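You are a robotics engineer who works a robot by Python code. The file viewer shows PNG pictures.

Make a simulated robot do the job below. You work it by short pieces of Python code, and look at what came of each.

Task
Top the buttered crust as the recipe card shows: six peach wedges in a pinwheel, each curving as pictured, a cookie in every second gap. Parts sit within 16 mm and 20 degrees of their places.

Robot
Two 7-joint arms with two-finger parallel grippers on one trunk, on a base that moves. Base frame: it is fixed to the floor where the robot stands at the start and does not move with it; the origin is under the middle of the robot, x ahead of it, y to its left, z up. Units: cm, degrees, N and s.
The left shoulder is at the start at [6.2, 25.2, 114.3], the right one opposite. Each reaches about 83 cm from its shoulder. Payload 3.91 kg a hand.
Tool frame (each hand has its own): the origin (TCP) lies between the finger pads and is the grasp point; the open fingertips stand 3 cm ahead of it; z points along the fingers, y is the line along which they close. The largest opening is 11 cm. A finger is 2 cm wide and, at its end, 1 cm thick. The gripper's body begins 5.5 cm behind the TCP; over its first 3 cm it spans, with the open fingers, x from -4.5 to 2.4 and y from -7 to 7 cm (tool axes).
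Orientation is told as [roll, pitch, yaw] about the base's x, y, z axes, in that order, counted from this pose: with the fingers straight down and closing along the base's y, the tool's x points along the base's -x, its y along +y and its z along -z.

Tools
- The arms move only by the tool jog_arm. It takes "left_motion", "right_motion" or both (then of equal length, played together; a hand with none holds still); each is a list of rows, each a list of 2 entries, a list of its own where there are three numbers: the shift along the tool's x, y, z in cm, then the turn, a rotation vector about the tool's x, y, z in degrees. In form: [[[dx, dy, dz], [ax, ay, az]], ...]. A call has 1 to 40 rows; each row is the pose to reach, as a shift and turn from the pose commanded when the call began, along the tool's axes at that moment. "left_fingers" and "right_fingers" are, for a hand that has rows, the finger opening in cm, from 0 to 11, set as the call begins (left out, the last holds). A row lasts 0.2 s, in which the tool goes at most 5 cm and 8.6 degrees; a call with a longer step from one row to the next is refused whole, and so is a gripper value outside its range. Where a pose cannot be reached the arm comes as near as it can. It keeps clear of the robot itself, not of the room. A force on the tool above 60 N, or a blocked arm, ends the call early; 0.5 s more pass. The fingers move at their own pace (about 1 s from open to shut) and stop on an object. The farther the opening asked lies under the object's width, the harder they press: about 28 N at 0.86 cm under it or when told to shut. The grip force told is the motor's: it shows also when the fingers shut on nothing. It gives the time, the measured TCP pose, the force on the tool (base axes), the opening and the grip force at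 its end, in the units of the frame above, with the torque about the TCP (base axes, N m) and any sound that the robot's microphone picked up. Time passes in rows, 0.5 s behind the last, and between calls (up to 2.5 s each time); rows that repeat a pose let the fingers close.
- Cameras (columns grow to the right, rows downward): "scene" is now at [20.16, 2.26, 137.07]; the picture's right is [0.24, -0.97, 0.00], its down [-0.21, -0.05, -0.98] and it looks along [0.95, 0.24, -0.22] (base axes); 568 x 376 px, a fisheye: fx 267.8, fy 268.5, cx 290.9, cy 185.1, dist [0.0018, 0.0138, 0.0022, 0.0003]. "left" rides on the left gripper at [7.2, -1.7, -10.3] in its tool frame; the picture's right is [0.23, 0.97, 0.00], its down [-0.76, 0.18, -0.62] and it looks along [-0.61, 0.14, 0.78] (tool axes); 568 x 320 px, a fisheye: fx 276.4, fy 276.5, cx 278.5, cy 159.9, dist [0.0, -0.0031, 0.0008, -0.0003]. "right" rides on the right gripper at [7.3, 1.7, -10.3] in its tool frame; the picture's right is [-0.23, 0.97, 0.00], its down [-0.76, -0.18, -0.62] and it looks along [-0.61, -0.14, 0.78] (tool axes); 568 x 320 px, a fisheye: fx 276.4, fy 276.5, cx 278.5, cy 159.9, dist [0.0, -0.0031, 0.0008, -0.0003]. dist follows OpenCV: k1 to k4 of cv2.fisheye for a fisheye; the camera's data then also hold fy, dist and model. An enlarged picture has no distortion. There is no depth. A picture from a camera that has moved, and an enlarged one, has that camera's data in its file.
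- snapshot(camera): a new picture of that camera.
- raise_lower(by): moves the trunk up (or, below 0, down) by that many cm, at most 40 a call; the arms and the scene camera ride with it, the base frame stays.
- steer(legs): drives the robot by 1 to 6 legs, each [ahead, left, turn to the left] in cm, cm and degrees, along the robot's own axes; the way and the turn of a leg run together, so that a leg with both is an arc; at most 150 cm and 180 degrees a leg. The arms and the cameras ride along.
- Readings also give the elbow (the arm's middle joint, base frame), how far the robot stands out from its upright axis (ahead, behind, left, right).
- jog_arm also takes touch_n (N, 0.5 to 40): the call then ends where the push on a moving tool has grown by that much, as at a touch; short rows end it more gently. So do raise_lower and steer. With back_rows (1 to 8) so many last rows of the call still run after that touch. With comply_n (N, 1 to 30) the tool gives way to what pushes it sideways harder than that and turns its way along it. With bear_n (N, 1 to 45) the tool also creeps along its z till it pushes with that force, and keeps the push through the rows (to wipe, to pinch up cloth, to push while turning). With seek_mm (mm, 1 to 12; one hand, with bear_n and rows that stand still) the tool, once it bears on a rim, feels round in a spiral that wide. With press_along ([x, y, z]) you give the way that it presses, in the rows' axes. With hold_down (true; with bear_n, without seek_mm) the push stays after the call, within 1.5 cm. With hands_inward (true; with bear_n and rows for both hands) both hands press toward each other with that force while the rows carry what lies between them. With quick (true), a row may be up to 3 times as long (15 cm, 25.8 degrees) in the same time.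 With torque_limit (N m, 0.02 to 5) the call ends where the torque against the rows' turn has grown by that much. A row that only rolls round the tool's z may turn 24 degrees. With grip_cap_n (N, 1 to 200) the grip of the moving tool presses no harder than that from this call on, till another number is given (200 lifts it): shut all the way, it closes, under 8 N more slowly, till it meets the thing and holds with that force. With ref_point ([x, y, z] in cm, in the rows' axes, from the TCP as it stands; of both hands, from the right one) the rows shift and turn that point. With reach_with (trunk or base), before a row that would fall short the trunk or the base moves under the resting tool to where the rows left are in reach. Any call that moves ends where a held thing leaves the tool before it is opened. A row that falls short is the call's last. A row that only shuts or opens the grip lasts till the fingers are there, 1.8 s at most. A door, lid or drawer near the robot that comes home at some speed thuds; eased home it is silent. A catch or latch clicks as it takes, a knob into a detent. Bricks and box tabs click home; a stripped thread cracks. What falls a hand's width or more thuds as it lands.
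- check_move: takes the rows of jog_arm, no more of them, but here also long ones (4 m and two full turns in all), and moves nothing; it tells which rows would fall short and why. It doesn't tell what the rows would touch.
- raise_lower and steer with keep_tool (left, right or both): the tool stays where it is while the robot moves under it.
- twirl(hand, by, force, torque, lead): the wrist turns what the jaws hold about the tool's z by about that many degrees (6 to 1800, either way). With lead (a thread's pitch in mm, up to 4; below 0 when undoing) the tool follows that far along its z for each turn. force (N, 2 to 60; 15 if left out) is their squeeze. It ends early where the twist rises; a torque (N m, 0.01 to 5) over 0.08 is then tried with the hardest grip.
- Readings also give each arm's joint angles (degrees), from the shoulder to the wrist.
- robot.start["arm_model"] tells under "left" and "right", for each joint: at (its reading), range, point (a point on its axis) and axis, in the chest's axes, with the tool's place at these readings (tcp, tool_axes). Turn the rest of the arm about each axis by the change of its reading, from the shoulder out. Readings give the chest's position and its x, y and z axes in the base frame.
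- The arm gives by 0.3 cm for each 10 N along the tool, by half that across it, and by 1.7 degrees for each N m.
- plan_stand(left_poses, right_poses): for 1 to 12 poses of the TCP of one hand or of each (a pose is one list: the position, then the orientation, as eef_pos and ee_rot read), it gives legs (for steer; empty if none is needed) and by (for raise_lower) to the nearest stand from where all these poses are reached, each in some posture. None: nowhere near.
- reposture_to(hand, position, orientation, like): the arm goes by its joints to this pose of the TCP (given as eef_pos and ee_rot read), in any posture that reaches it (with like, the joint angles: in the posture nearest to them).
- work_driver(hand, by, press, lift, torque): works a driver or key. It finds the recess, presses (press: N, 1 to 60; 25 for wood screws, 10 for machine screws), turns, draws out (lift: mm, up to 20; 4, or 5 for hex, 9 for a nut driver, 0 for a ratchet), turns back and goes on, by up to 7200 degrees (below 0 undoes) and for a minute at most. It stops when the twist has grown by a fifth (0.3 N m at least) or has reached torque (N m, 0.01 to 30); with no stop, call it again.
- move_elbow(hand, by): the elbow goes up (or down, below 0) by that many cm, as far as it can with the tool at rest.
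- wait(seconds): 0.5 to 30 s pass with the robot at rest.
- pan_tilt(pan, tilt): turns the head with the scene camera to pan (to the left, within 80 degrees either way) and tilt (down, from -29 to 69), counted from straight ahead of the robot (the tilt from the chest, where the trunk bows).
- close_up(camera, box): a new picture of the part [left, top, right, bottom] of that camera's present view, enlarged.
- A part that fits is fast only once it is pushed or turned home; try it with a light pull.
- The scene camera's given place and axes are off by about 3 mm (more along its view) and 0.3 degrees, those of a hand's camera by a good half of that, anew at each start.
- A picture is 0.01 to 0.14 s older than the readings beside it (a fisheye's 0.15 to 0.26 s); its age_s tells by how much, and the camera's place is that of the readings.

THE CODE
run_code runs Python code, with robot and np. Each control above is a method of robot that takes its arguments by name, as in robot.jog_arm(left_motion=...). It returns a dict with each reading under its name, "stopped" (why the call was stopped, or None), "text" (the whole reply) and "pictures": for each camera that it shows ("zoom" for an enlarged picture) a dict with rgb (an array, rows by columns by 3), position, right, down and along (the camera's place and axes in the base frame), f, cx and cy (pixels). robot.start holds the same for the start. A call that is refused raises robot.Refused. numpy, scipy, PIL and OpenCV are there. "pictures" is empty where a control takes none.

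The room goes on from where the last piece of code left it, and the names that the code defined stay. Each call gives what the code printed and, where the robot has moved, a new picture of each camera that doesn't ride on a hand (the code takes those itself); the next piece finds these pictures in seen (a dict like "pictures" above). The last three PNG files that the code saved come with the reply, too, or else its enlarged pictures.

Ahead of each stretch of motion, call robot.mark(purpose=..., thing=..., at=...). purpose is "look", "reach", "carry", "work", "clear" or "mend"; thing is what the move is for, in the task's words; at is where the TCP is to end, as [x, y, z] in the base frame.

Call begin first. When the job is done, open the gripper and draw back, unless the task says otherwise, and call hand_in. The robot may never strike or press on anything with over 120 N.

Request:
begin()

```text
The code runs in /workdir/runs/start0.
t: 0.0
left_eef_pos: [33.49, 14.72, 118.19]
left_ee_rot: [-0.1, 0.0, -0.1]
left_force: [0.8, 0.0, -0.1]
left_wrist_torque: [-0.03, 0.0, 0.0]
left_grip_width: 11.0
left_gripper_force: 0.1
left_joint angles: [146.8, 39.6, -79.4, 120.4, 126.4, -102.3, 87.2]
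left_elbow: [29.81, 44.03, 128.99]
right_eef_pos: [29.04, -13.56, 118.43]
right_ee_rot: [2.6, 2.4, -6.7]
right_force: [-0.6, -0.3, 0.7]
right_wrist_torque: [-0.02, -0.03, -0.01]
right_grip_width: 11.01
right_gripper_force: 0.1
right_joint angles: [125.3, 30.5, -50.4, 125.8, -52.6, 115.4, -65.0]
right_elbow: [35.28, -40.23, 121.14]
trunk travel left (down, up): [-40.6, 10.8]
robot x, y, heading: [-0.08, -0.14, -0.1]
stands out: [42.7, 28.8, 50.9, 47.7]
chest position: [4.29, -0.08, 115.23]
chest axes: [[0.8976, 0.0, -0.4408], [0.0, 1.0, 0.0], [0.4408, 0.0, 0.8976]]
head pan, tilt: [14.0, 12.6]
at 0 s; pictures: scene
```

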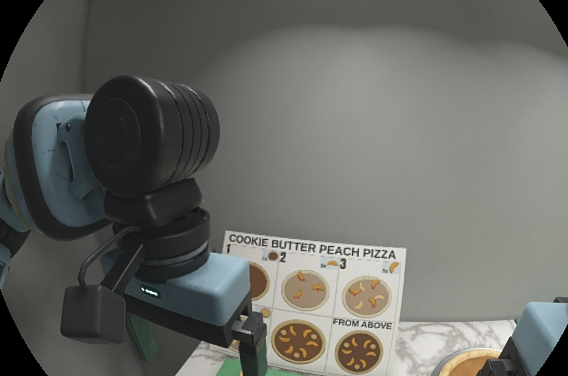

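```python
from PIL import Image
import json
def save(p,name,scale=1):
    im=Image.fromarray(np.asarray(p['rgb']).astype('uint8'))
    if scale!=1: im=im.resize((int(im.width*scale),int(im.height*scale)),Image.LANCZOS)
    im.save(name)
print(robot.start.keys())
print(robot.start['arm_model'])
r=robot.close_up(camera='scene',box=[210,220,420,376]); save(r['pictures']['zoom'],'a.png')
print({k:v for k,v in r['pictures']['zoom'].items() if k!='rgb'})
r=robot.snapshot(camera='left'); save(r['pictures']['left'],'l.png',2);pl0=r['pictures']['left']
print({k:v for k,v in r['pictures']['left'].items() if k!='rgb'})
r=robot.snapshot(camera='right'); save(r['pictures']['right'],'r.png',2);pr0=r['pictures']['right']
```

```text
dict_keys(['stopped', 'text', 't', 'left_eef_pos', 'left_ee_rot', 'left_force', 'left_wrist_torque', 'left_grip_width', 'left_gripper_force', 'left_joint angles', 'left_elbow', 'right_eef_pos', 'right_ee_rot', 'right_force', 'right_wrist_torque', 'right_grip_width', 'right_gripper_force', 'right_joint angles', 'right_elbow', 'trunk travel left (down, up)', 'robot x, y, heading', 'stands out', 'chest position', 'chest axes', 'head pan, tilt', 'pictures', 'arm_model'])
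{'left': {'at': [146.77, 39.6, -79.37, 120.39, 126.43, -102.3, 87.18], 'range': [[-66.0, 170.0], [-23.0, 147.0], [-147.0, 147.0], [2.0, 144.0], [-164.0, 164.0], [-115.0, 115.0], [-172.0, 172.0]], 'point': [[2.0, 18.2, 0.0], [2.0, 25.2, 0.0], [6.22, 31.56, 6.43], [16.62, 44.14, 23.32], [17.5, 35.05, 28.04], [16.44, 14.67, 32.49], [18.87, 14.67, 27.56]], 'axis': [[0.0, -1.0, 0.0], [-0.8365, 0.0, 0.548], [-0.4222, -0.6375, -0.6445], [0.8866, -0.1422, -0.4402], [0.0505, 0.9757, -0.2133], [-0.8964, -0.0498, -0.4403], [-0.4409, 0.0007, 0.8975]], 'slides': [False, False, False, False, False, False, False], 'tcp': [24.82, 14.66, 15.44], 'tool_axes': [[-0.8975, -0.0006, -0.4409], [-0.0003, 1.0, -0.0009], [0.4409, -0.0007, -0.8975]]}, 'right': {'at': [125.34, 30.54, -50.38, 125.85, -52.65, 115.37, -64.96], 'range': [[-66.0, 170.0], [-23.0, 147.0], [-147.0, 147.0], [2.0, 144.0], [-164.0, 164.0], [-115.0, 115.0], [-172.0, 172.0]], 'point': [[2.0, -18.2, 0.0], [2.0, -25.2, 0.0], [9.01, -30.27, 4.97], [25.23, -40.12, 18.82], [22.42, -31.98, 24.42], [12.98, -14.53, 30.97], [15.22, -14.26, 25.96]], 'axis': [[0.0, -1.0, 0.0], [0.5784, 0.0, -0.8157], [0.7025, -0.5082, 0.4982], [-0.7099, -0.5492, 0.4409], [-0.4516, 0.8354, 0.3135], [-0.8604, -0.3146, -0.401], [0.407, 0.0494, -0.9121]], 'slides': [False, False, False, False, False, False, False], 'tcp': [20.72, -13.59, 13.64], 'tool_axes': [[-0.9093, 0.1163, -0.3995], [0.0863, 0.992, 0.0923], [0.407, 0.0494, -0.9121]]}}
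{'position': array([ 20.16,   2.26, 137.07]), 'right': array([ 0.2421, -0.9703,  0.    ]), 'down': array([-0.212 , -0.0529, -0.9758]), 'along': array([ 0.9468,  0.2362, -0.2185]), 'f': 558.1, 'cx': 210.6, 'cy': -16.2, 'age_s': 0.217}
{'position': array([ 26.23,  13.11, 128.47]), 'right': array([-0.2278,  0.9737, -0.001 ]), 'down': array([0.7616, 0.1789, 0.6229]), 'along': array([ 0.6067,  0.1412, -0.7823]), 'f': 276.4, 'cx': 278.5, 'cy': 159.9, 'fy': 276.5, 'dist': array([ 0.    , -0.0031,  0.0008, -0.0003]), 'model': 'fisheye', 'age_s': 0.201}
at 0 s; pictures: a.png, l.png, r.png
```

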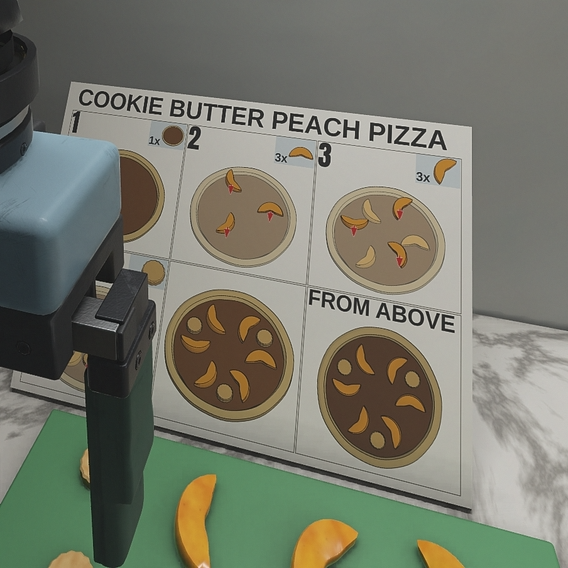

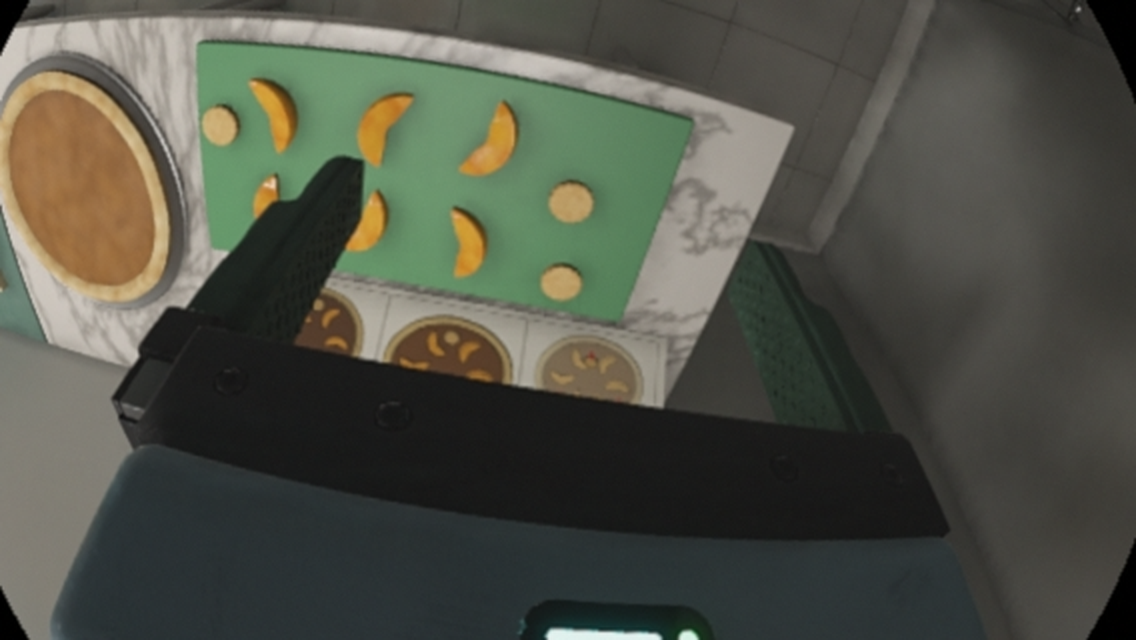

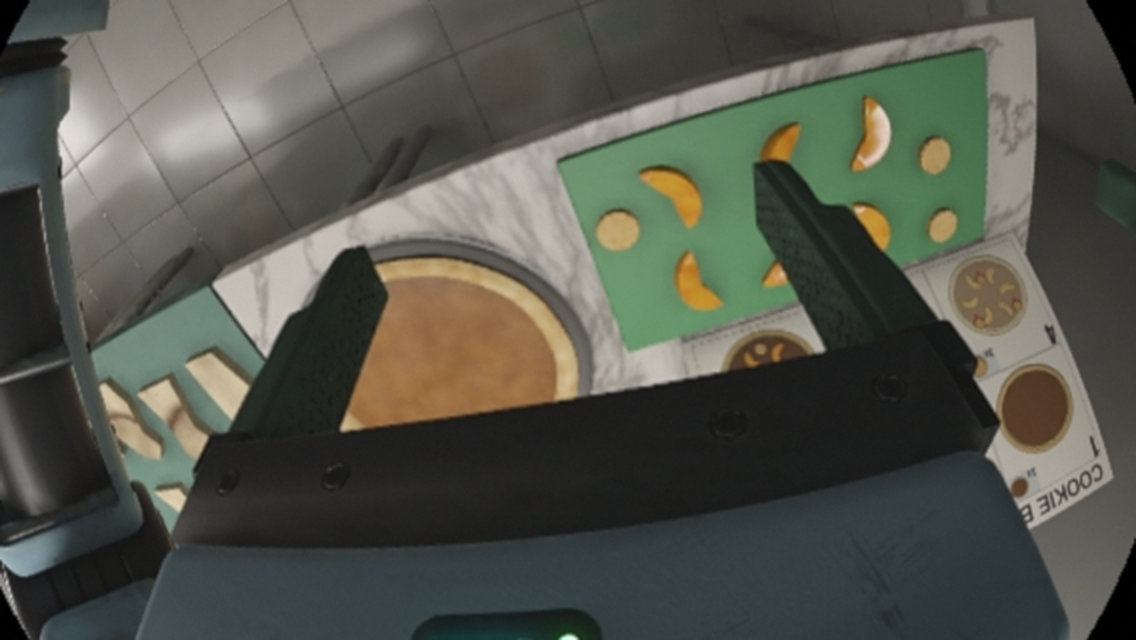

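```python
p_card0=robot.close_up(camera='scene',box=[270,300,400,376])['pictures']['zoom']
robot.mark(purpose='look',thing='recipe card, crust and toppings',at=[33.49,14.72,118.19])
r=robot.pan_tilt(pan=0,tilt=45)
print(r['text'])
ps=robot.snapshot(camera='scene')['pictures']['scene']; save(ps,'s.png',2)
print({k:v for k,v in ps.items() if k!='rgb'})
```

```text
t: 1.4
left_eef_pos: [33.49, 14.72, 118.19]
left_ee_rot: [-0.1, 0.0, -0.1]
left_force: [-0.5, 0.5, 0.6]
left_wrist_torque: [0.0, -0.02, -0.03]
left_grip_width: 11.0
left_gripper_force: 0.0
left_joint angles: [146.8, 39.6, -79.4, 120.4, 126.4, -102.3, 87.2]
left_elbow: [29.81, 44.03, 128.99]
right_eef_pos: [29.04, -13.56, 118.43]
right_ee_rot: [2.6, 2.4, -6.7]
right_force: [0.0, 0.4, 0.2]
right_wrist_torque: [0.0, 0.01, 0.01]
right_grip_width: 11.01
right_gripper_force: 0.1
right_joint angles: [125.3, 30.5, -50.4, 125.8, -52.6, 115.4, -65.0]
right_elbow: [35.28, -40.23, 121.14]
trunk travel left (down, up): [-40.6, 10.8]
robot x, y, heading: [-0.08, -0.14, -0.1]
stands out: [42.7, 28.8, 50.9, 47.7]
chest position: [4.29, -0.08, 115.23]
chest axes: [[0.8976, 0.0, -0.4408], [0.0, 1.0, 0.0], [0.4408, 0.0, 0.8976]]
head pan, tilt: [0.0, 44.9]
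{'position': array([ 19.25,   0.  , 132.01]), 'right': array([ 5.e-04, -1.e+00,  0.e+00]), 'down': array([-7.060e-01, -4.000e-04, -7.082e-01]), 'along': array([ 7.082e-01,  4.000e-04, -7.060e-01]), 'f': 267.8, 'cx': 290.9, 'cy': 185.1, 'fy': 268.5, 'dist': array([0.0018, 0.0138, 0.0022, 0.0003]), 'model': 'fisheye', 'age_s': 0.225}
at 1 s; pictures: scene, s.png
```

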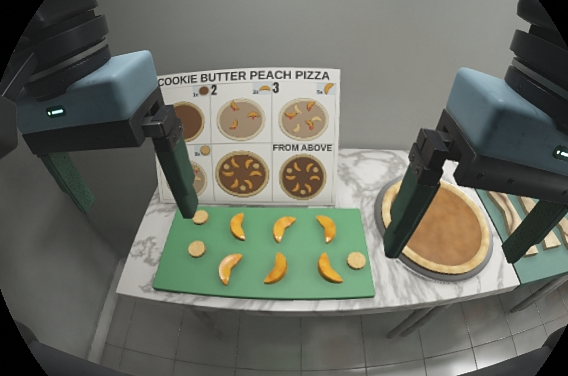

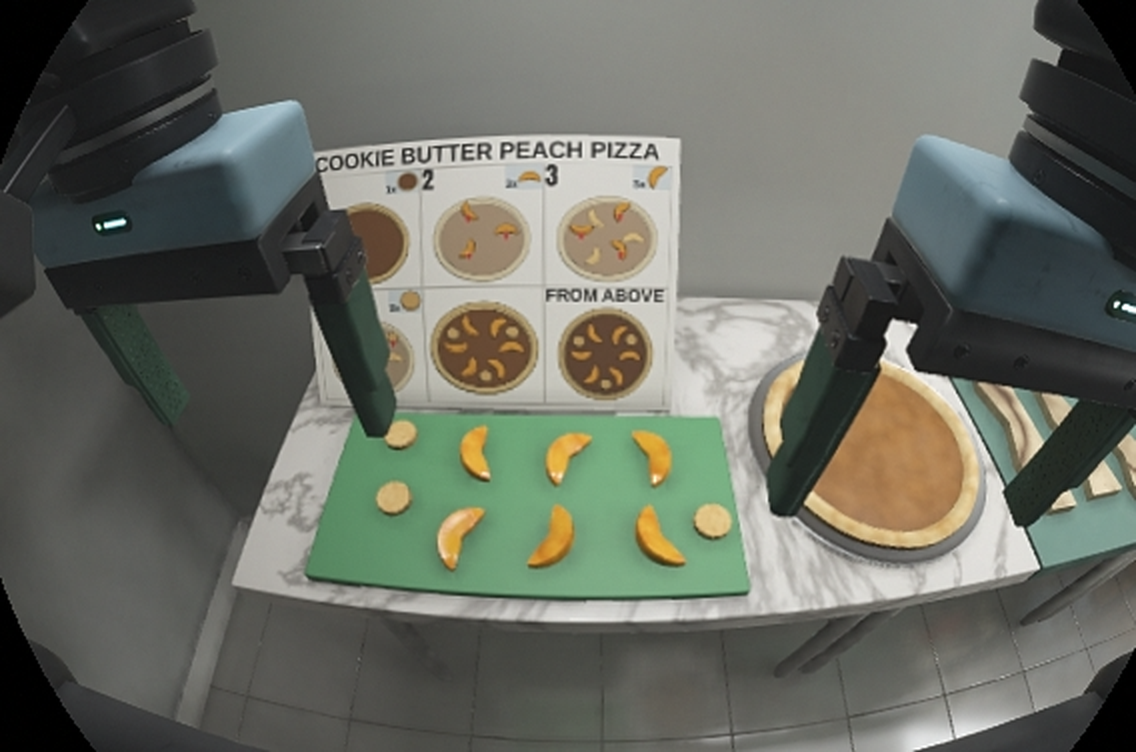

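```python
def zoom(cam,box,name,scale=2):
    p=robot.close_up(camera=cam,box=box)['pictures']['zoom']; save(p,name,scale); 
    print(name,p['rgb'].shape,{k:v for k,v in p.items() if k!='rgb'})
    return p
zc=zoom('scene',[150,60,350,215],'card.png')
zt=zoom('scene',[270,140,338,208],'top.png')
zb=zoom('scene',[150,190,380,305],'board.png')
```

```text
card.png (568, 568, 3) {'position': array([ 19.25,   0.  , 132.01]), 'right': array([ 5.e-04, -1.e+00,  0.e+00]), 'down': array([-7.060e-01, -4.000e-04, -7.082e-01]), 'along': array([ 7.082e-01,  4.000e-04, -7.060e-01]), 'f': 651.4, 'cx': 410.2, 'cy': 425.4, 'age_s': 0.225}
top.png (568, 568, 3) {'position': array([ 19.25,   0.  , 132.01]), 'right': array([ 5.e-04, -1.e+00,  0.e+00]), 'down': array([-7.060e-01, -4.000e-04, -7.082e-01]), 'along': array([ 7.082e-01,  4.000e-04, -7.060e-01]), 'f': 2118.9, 'cx': 177.3, 'cy': 373.8, 'age_s': 0.225}
board.png (568, 568, 3) {'position': array([ 19.25,   0.  , 132.01]), 'right': array([ 5.e-04, -1.e+00,  0.e+00]), 'down': array([-7.060e-01, -4.000e-04, -7.082e-01]), 'along': array([ 7.082e-01,  4.000e-04, -7.060e-01]), 'f': 569.8, 'cx': 356.4, 'cy': 127.3, 'age_s': 0.225}
at 1 s; pictures: card.png, top.png, board.png
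```

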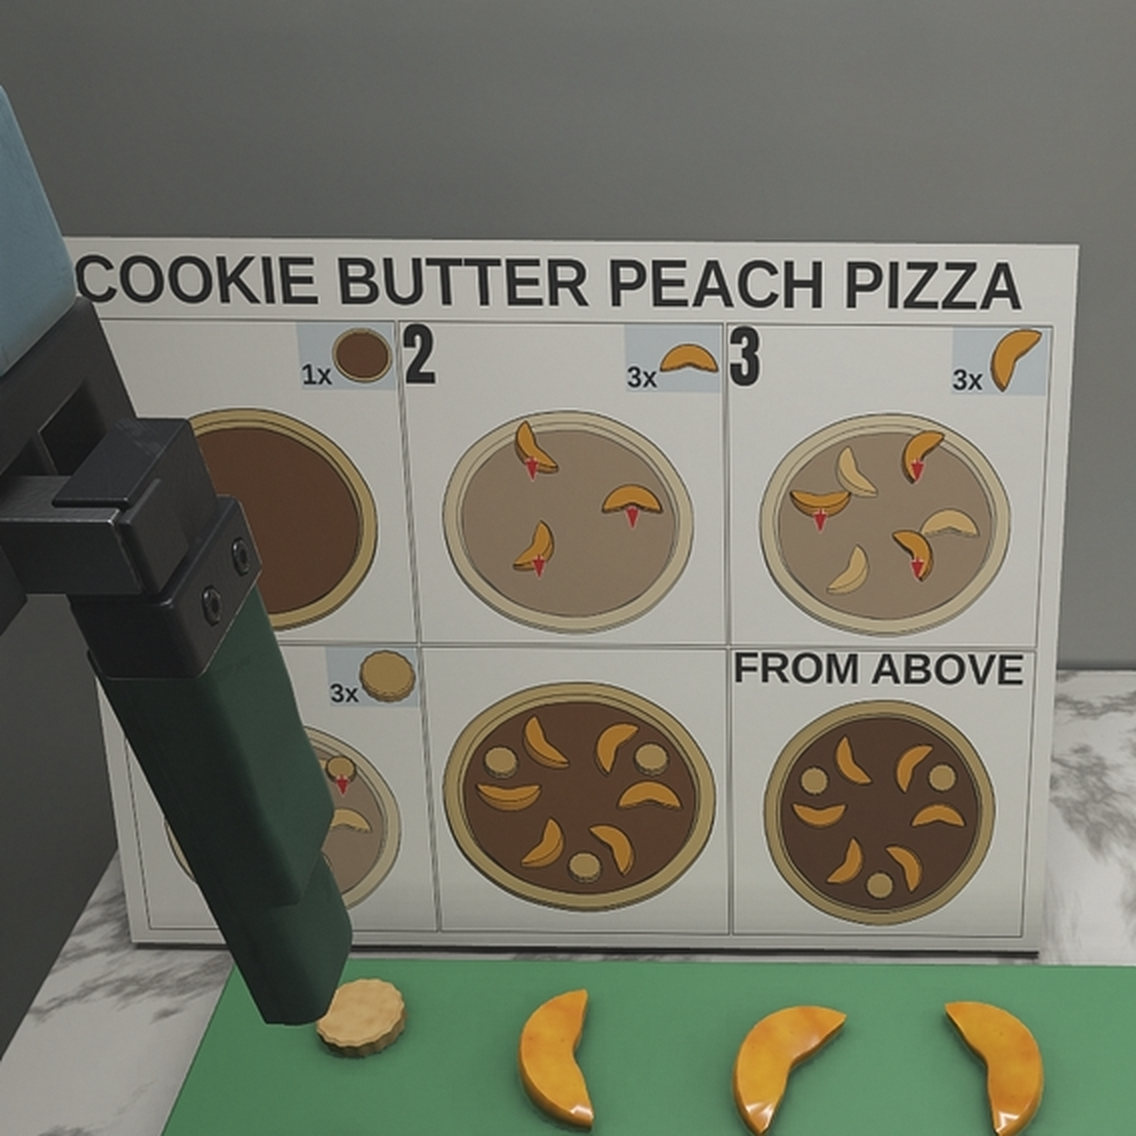

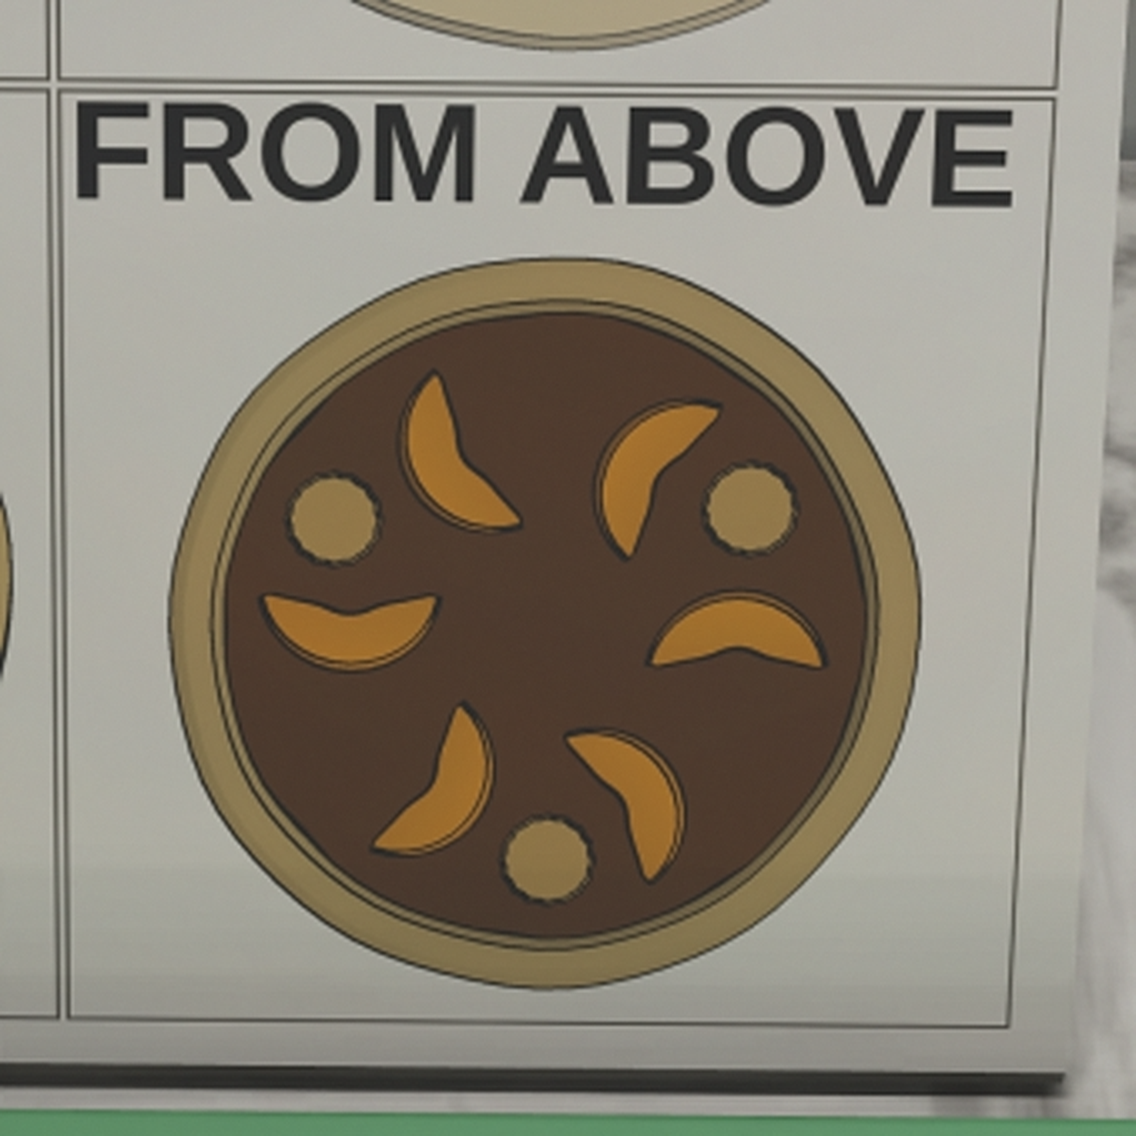

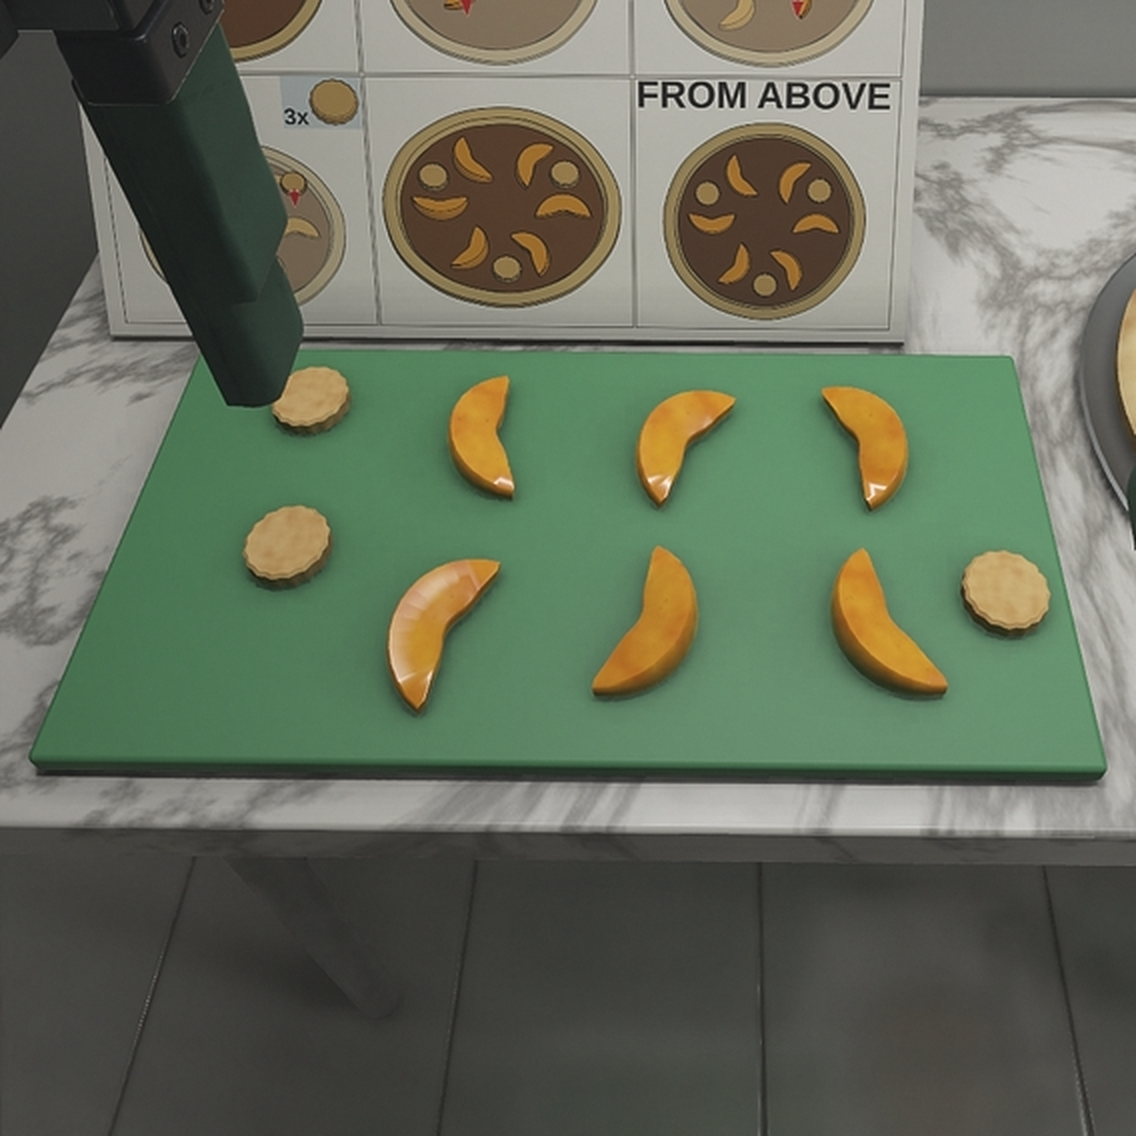

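```python
zl=zoom('left',[90,10,360,170],'zl.png')
zr=zoom('right',[270,15,500,185],'zr.png')
zp=zoom('scene',[365,165,505,295],'zp.png')
```

```text
zl.png (568, 568, 3) {'position': array([ 26.23,  13.11, 128.47]), 'right': array([-0.2278,  0.9737, -0.001 ]), 'down': array([0.7616, 0.1789, 0.6229]), 'along': array([ 0.6067,  0.1412, -0.7823]), 'f': 446.7, 'cx': 416.3, 'cy': 439.6, 'age_s': 0.209}
zr.png (568, 568, 3) {'position': array([ 22.37, -11.57, 129.01]), 'right': array([0.3418, 0.9391, 0.0358]), 'down': array([ 0.7569, -0.2978,  0.5818]), 'along': array([ 0.557 , -0.1718, -0.8126]), 'f': 462.4, 'cx': 15.4, 'cy': 437.2, 'age_s': 0.176}
zp.png (568, 568, 3) {'position': array([ 19.25,   0.  , 132.01]), 'right': array([ 5.e-04, -1.e+00,  0.e+00]), 'down': array([-7.060e-01, -4.000e-04, -7.082e-01]), 'along': array([ 7.082e-01,  4.000e-04, -7.060e-01]), 'f': 701.0, 'cx': -199.7, 'cy': 120.7, 'age_s': 0.225}
at 1 s; pictures: zl.png, zr.png, zp.png
```

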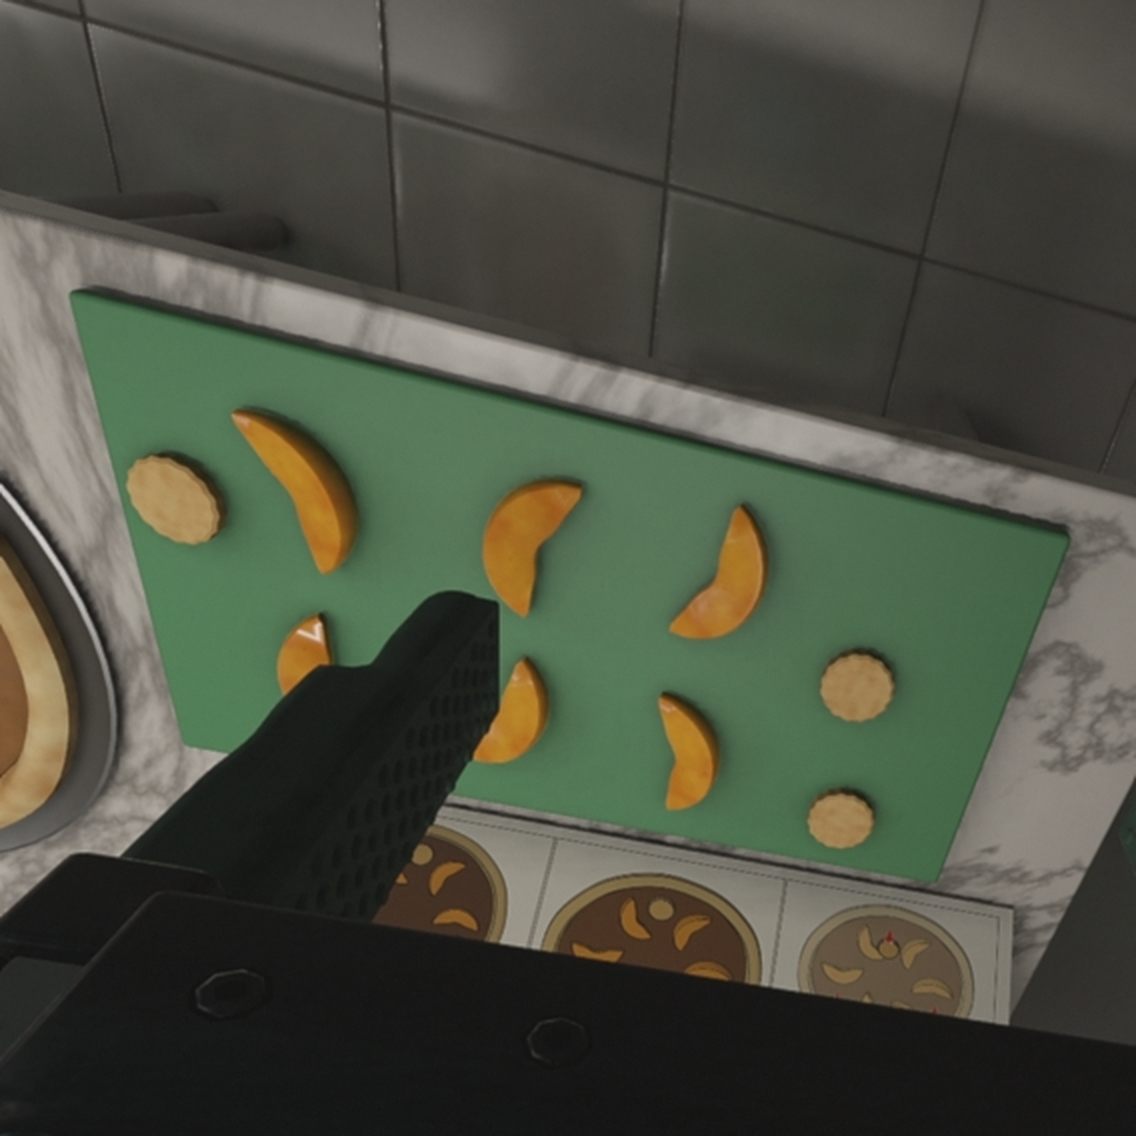

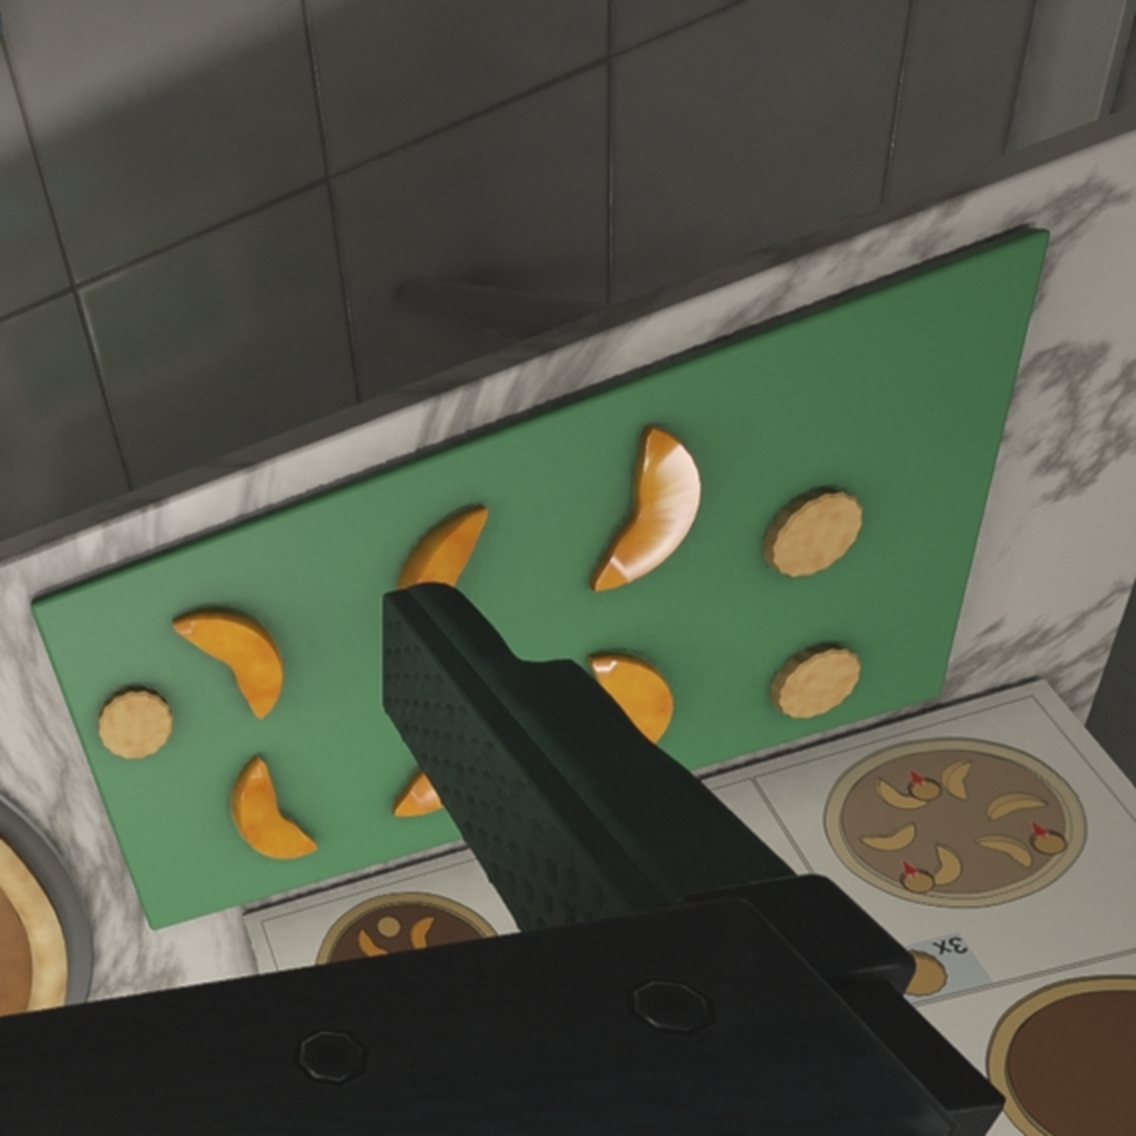

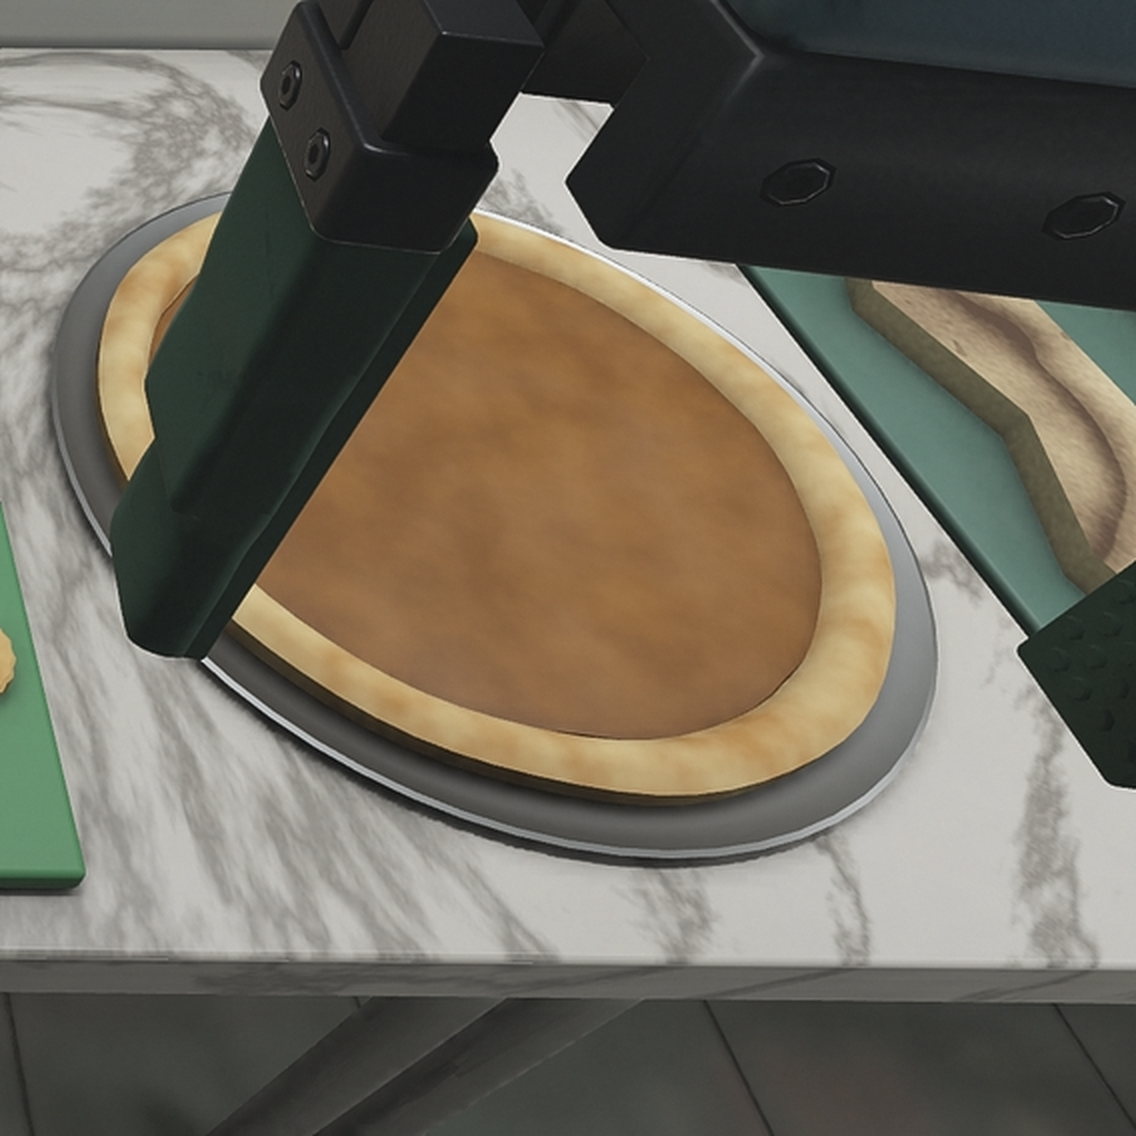

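```python
zlp=zoom('left',[0,15,120,165],'zlp.png')
zrp=zoom('right',[160,100,310,230],'zrp.png')
zrc=zoom('right',[450,110,568,265],'zrc.png')
```

```text
zlp.png (568, 568, 3) {'position': array([ 26.23,  13.11, 128.47]), 'right': array([-0.2278,  0.9737, -0.001 ]), 'down': array([0.7616, 0.1789, 0.6229]), 'along': array([ 0.6067,  0.1412, -0.7823]), 'f': 261.3, 'cx': 560.2, 'cy': 560.2, 'age_s': 0.209}
zrp.png (568, 568, 3) {'position': array([ 22.37, -11.57, 129.01]), 'right': array([0.3418, 0.9391, 0.0358]), 'down': array([ 0.7569, -0.2978,  0.5818]), 'along': array([ 0.557 , -0.1718, -0.8126]), 'f': 970.9, 'cx': 454.1, 'cy': 263.5, 'age_s': 0.176}
zrc.png (568, 568, 3) {'position': array([ 22.37, -11.57, 129.01]), 'right': array([0.3418, 0.9391, 0.0358]), 'down': array([ 0.7569, -0.2978,  0.5818]), 'along': array([ 0.557 , -0.1718, -0.8126]), 'f': 466.5, 'cx': -334.9, 'cy': 191.7, 'age_s': 0.176}
at 1 s; pictures: zlp.png, zrp.png, zrc.png
```

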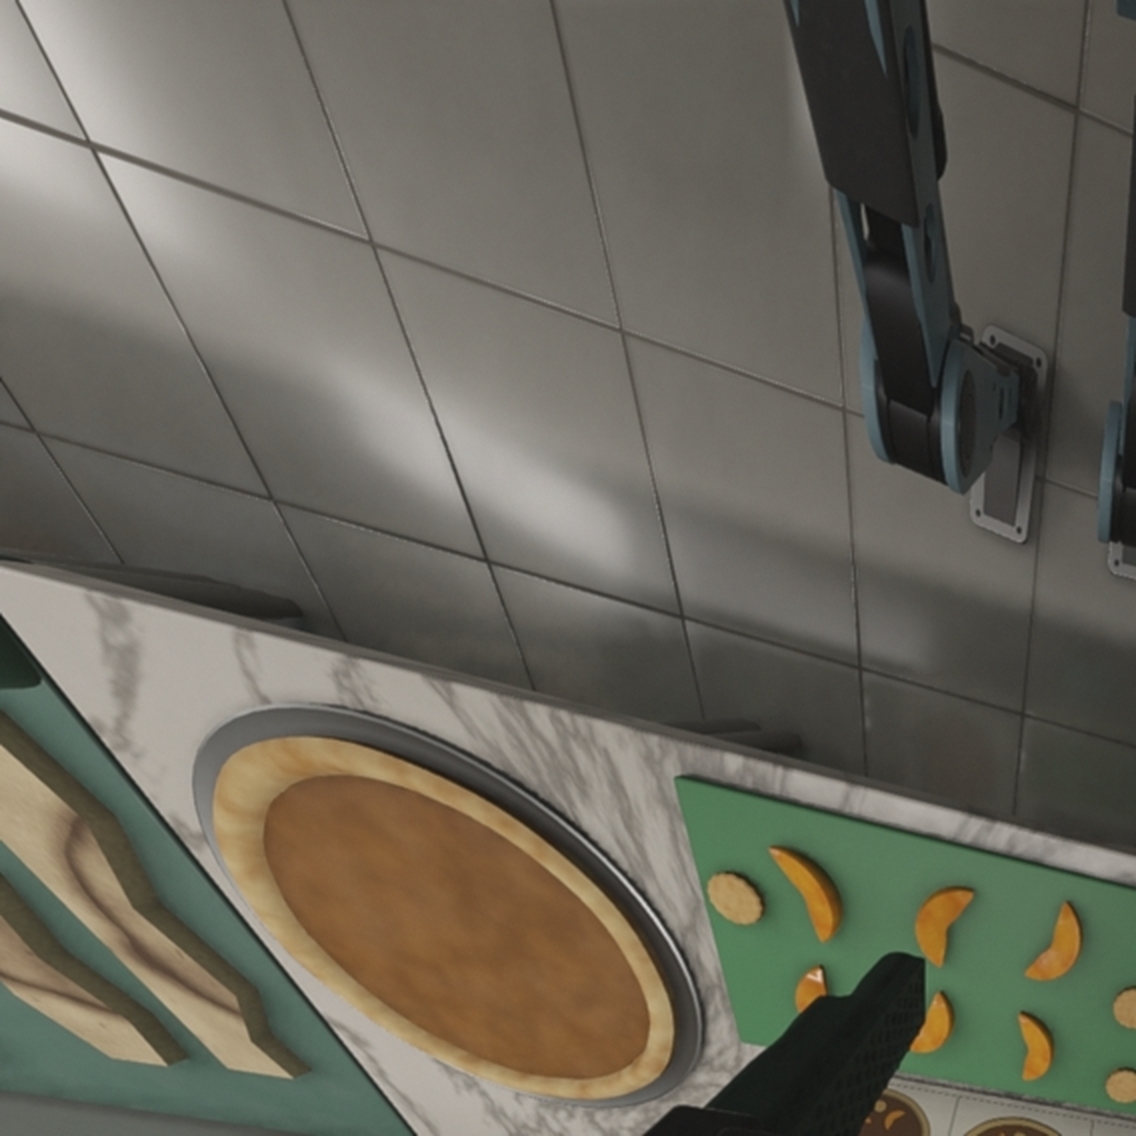

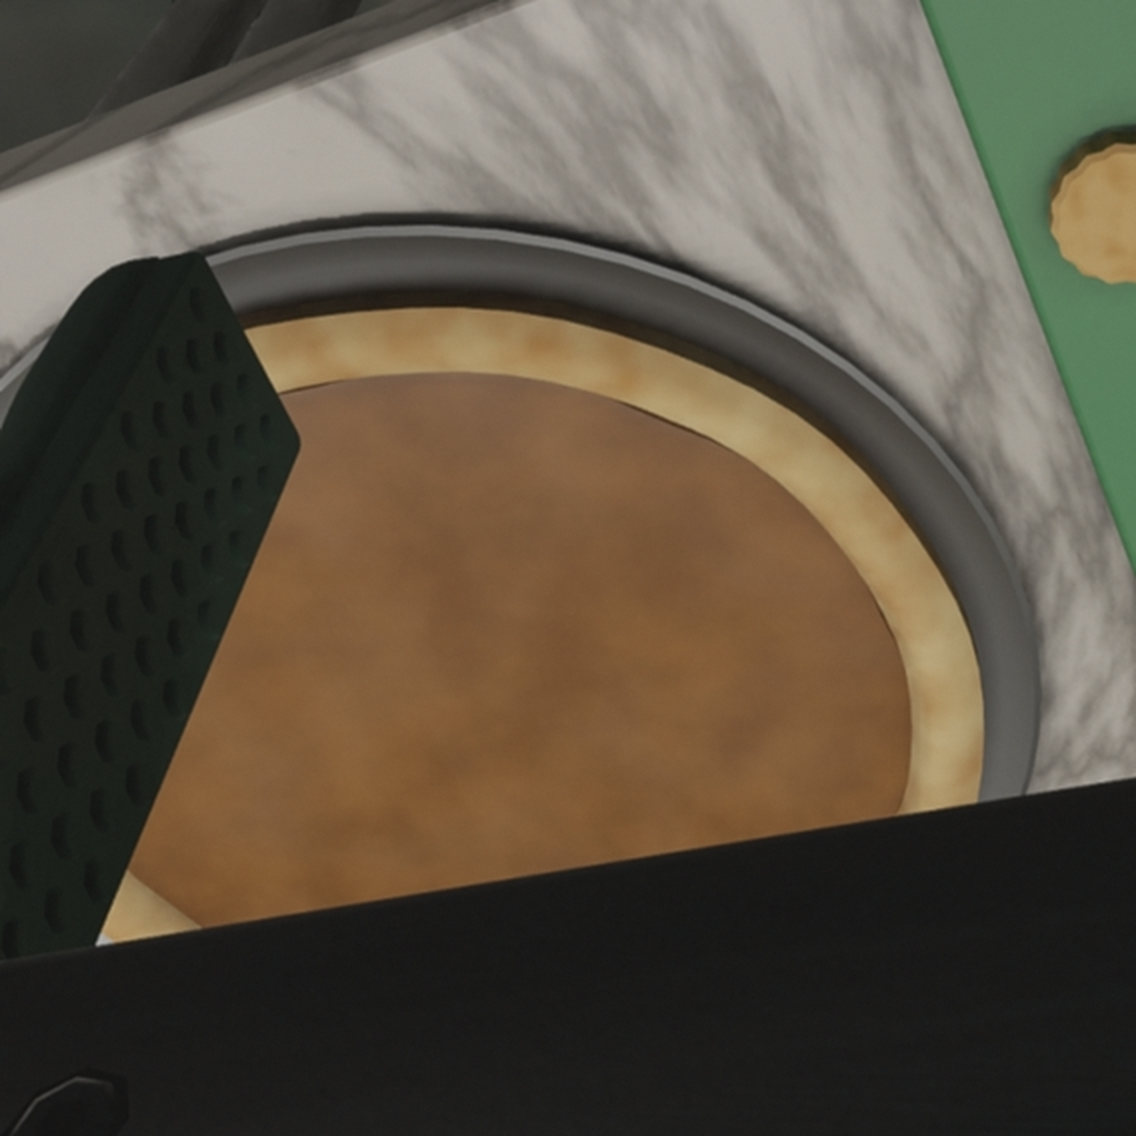

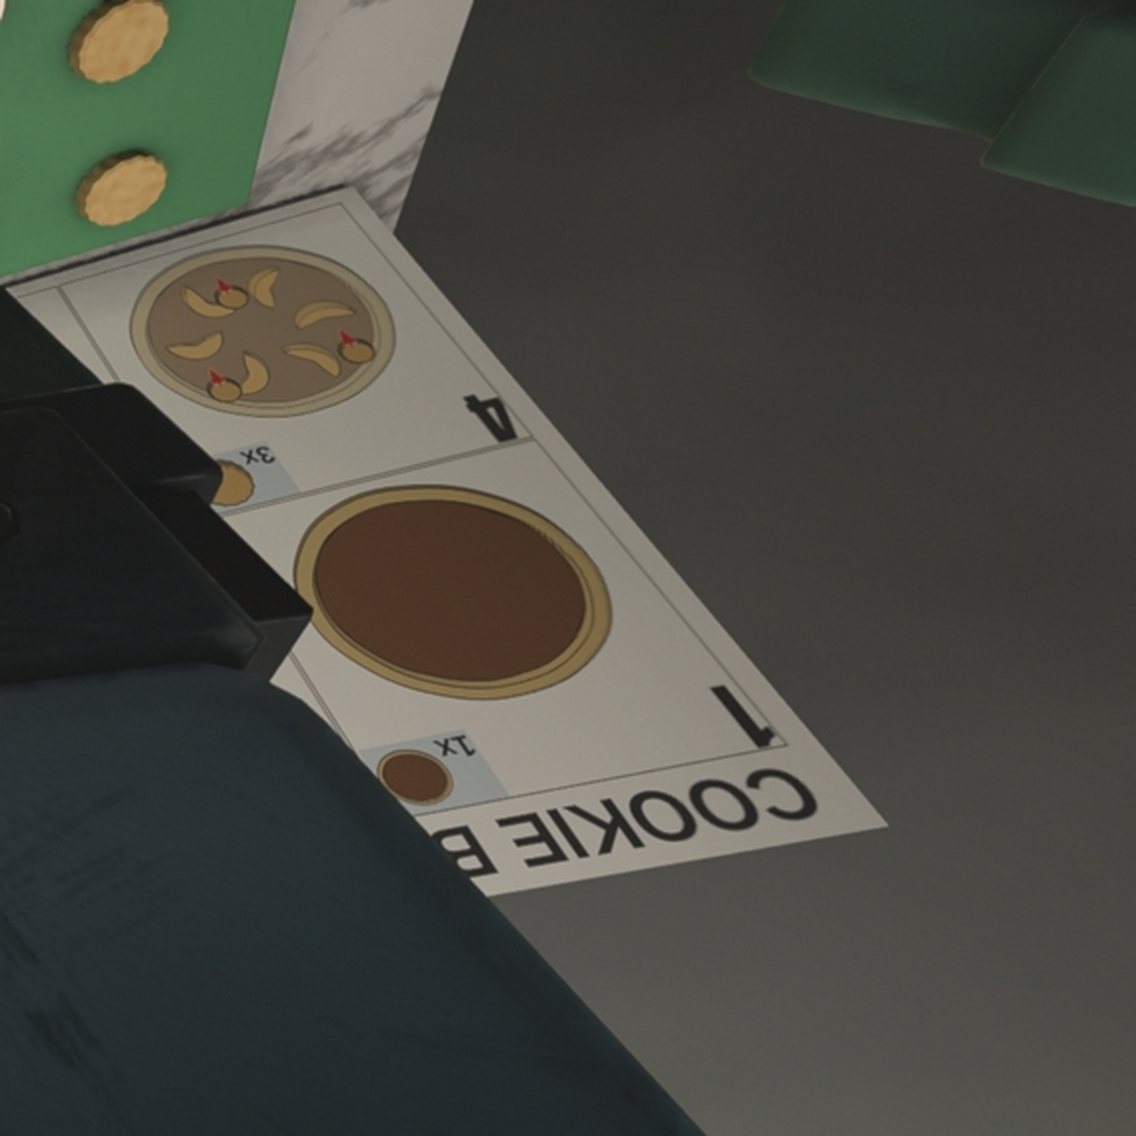

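```python
import cv2
from scipy.spatial.transform import Rotation as Rot
from scipy.optimize import least_squares
def Rc(p): return np.array([p['right'],p['down'],p['along']],float).T
def rays(p,uv):
    uv=np.atleast_2d(np.array(uv,float))
    if p.get('model')=='fisheye':
        K=np.array([[p['f'],0,p['cx']],[0,p['fy'],p['cy']],[0,0,1]])
        n=cv2.fisheye.undistortPoints(uv.reshape(-1,1,2),K,np.array(p['dist'],float)).reshape(-1,2)
    else: n=(uv-[p['cx'],p['cy']])/p['f']
    d=np.c_[n,np.ones(len(n))]@Rc(p).T
    return d/np.linalg.norm(d,axis=1)[:,None]
def proj(p,X):
    X=np.atleast_2d(np.array(X,float)); c=(X-p['position'])@Rc(p)
    if p.get('model')=='fisheye':
        r=np.hypot(c[:,0],c[:,1]); th=np.arctan2(r,c[:,2]);k=p['dist']
        td=th*(1+k[0]*th**2+k[1]*th**4+k[2]*th**6+k[3]*th**8); s=td/np.maximum(r,1e-9)
        return np.c_[p['f']*c[:,0]*s+p['cx'],p['fy']*c[:,1]*s+p['cy']]
    return c[:,:2]/c[:,2:]*p['f']+[p['cx'],p['cy']]
def onz(p,uv,z):
    d=rays(p,uv); o=np.array(p['position']); return o+d*((z-o[2])/d[:,2])[:,None]
def tri(obs,s=2):
    A=np.zeros((3,3));b=np.zeros(3);L=[]
    for p,uv in obs:
        d=rays(p,(np.array(uv)+0.5)/s-0.5)[0];M=np.eye(3)-np.outer(d,d);A+=M;b+=M@p['position'];L.append((M,np.array(p['position'])))
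    X=np.linalg.solve(A,b); return X.round(2),[round(float(np.linalg.norm(M@(X-o))),2) for M,o in L]
T={
'board near right':[(zb,(1105,768)),(zl,(71,294)),(zr,(32,604))],
'board near left':[(zb,(30,759)),(zl,(1070,535)),(zr,(1049,232))],
'board far right':[(zb,(1012,356)),(zl,(185,745)),(zr,(154,930))],
'board far left':[(zl,(937,882)),(zr,(942,698))],
'cookie R':[(zb,(1006,589)),(zl,(173,500)),(zr,(135,724))],
'cookie Ln':[(zb,(287,542)),(zl,(856,687)),(zr,(816,534))],
'cookie Lf':[(zb,(311,395)),(zl,(840,821)),(zr,(818,683))],
'w nr tip near':[(zb,(946,688)),(zl,(232,415)),(zr,(173,625))],
'w nr tip far':[(zb,(864,548)),(zl,(325,574)),(zr,(262,718))],
'w nl tip near':[(zb,(417,710)),(zl,(741,506)),(zr,(652,428))],
'w nl tip far':[(zb,(500,562)),(zl,(670,631)),(zr,(596,590))],
'card bl':[(zc,(132,941)),(zl,(1013,909)),(zr,(1043,680))],
'card br':[(zc,(1038,951)),(zr,(244,915))],
'card mid l':[(zc,(438,931)),(zl,(785,881)),(zr,(755,779))],
}
for k,v in T.items(): print(k,*tri(v))
```

```text
board near right [ 36.74 -15.22  86.63] [0.18, 0.1, 0.09]
board near left [36.65 26.43 87.14] [0.03, 0.22, 0.19]
board far right [ 57.56 -15.24  86.71] [0.29, 0.1, 0.22]
board far left [57.5  26.68 86.94] [0.25, 0.25]
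cookie R [ 43.81 -12.43  87.64] [0.18, 0.03, 0.15]
cookie Ln [45.7  18.73 87.86] [0.04, 0.13, 0.1]
cookie Lf [53.82 19.81 87.78] [0.13, 0.16, 0.08]
w nr tip near [39.62 -9.33 87.5 ] [0.25, 0.09, 0.17]
w nr tip far [45.82 -6.47 87.51] [0.21, 0.07, 0.18]
w nl tip near [38.53 11.75 87.51] [0.09, 0.06, 0.15]
w nl tip far [44.92  9.37 87.69] [0.11, 0.08, 0.13]
card bl [58.9  32.02 86.4 ] [0.18, 0.28, 0.12]
card br [58.28 -9.89 86.91] [0.16, 0.16]
card mid l [59.16 17.76 87.12] [0.13, 0.11, 0.15]
at 1 s; pictures: none, as the robot has not moved
```

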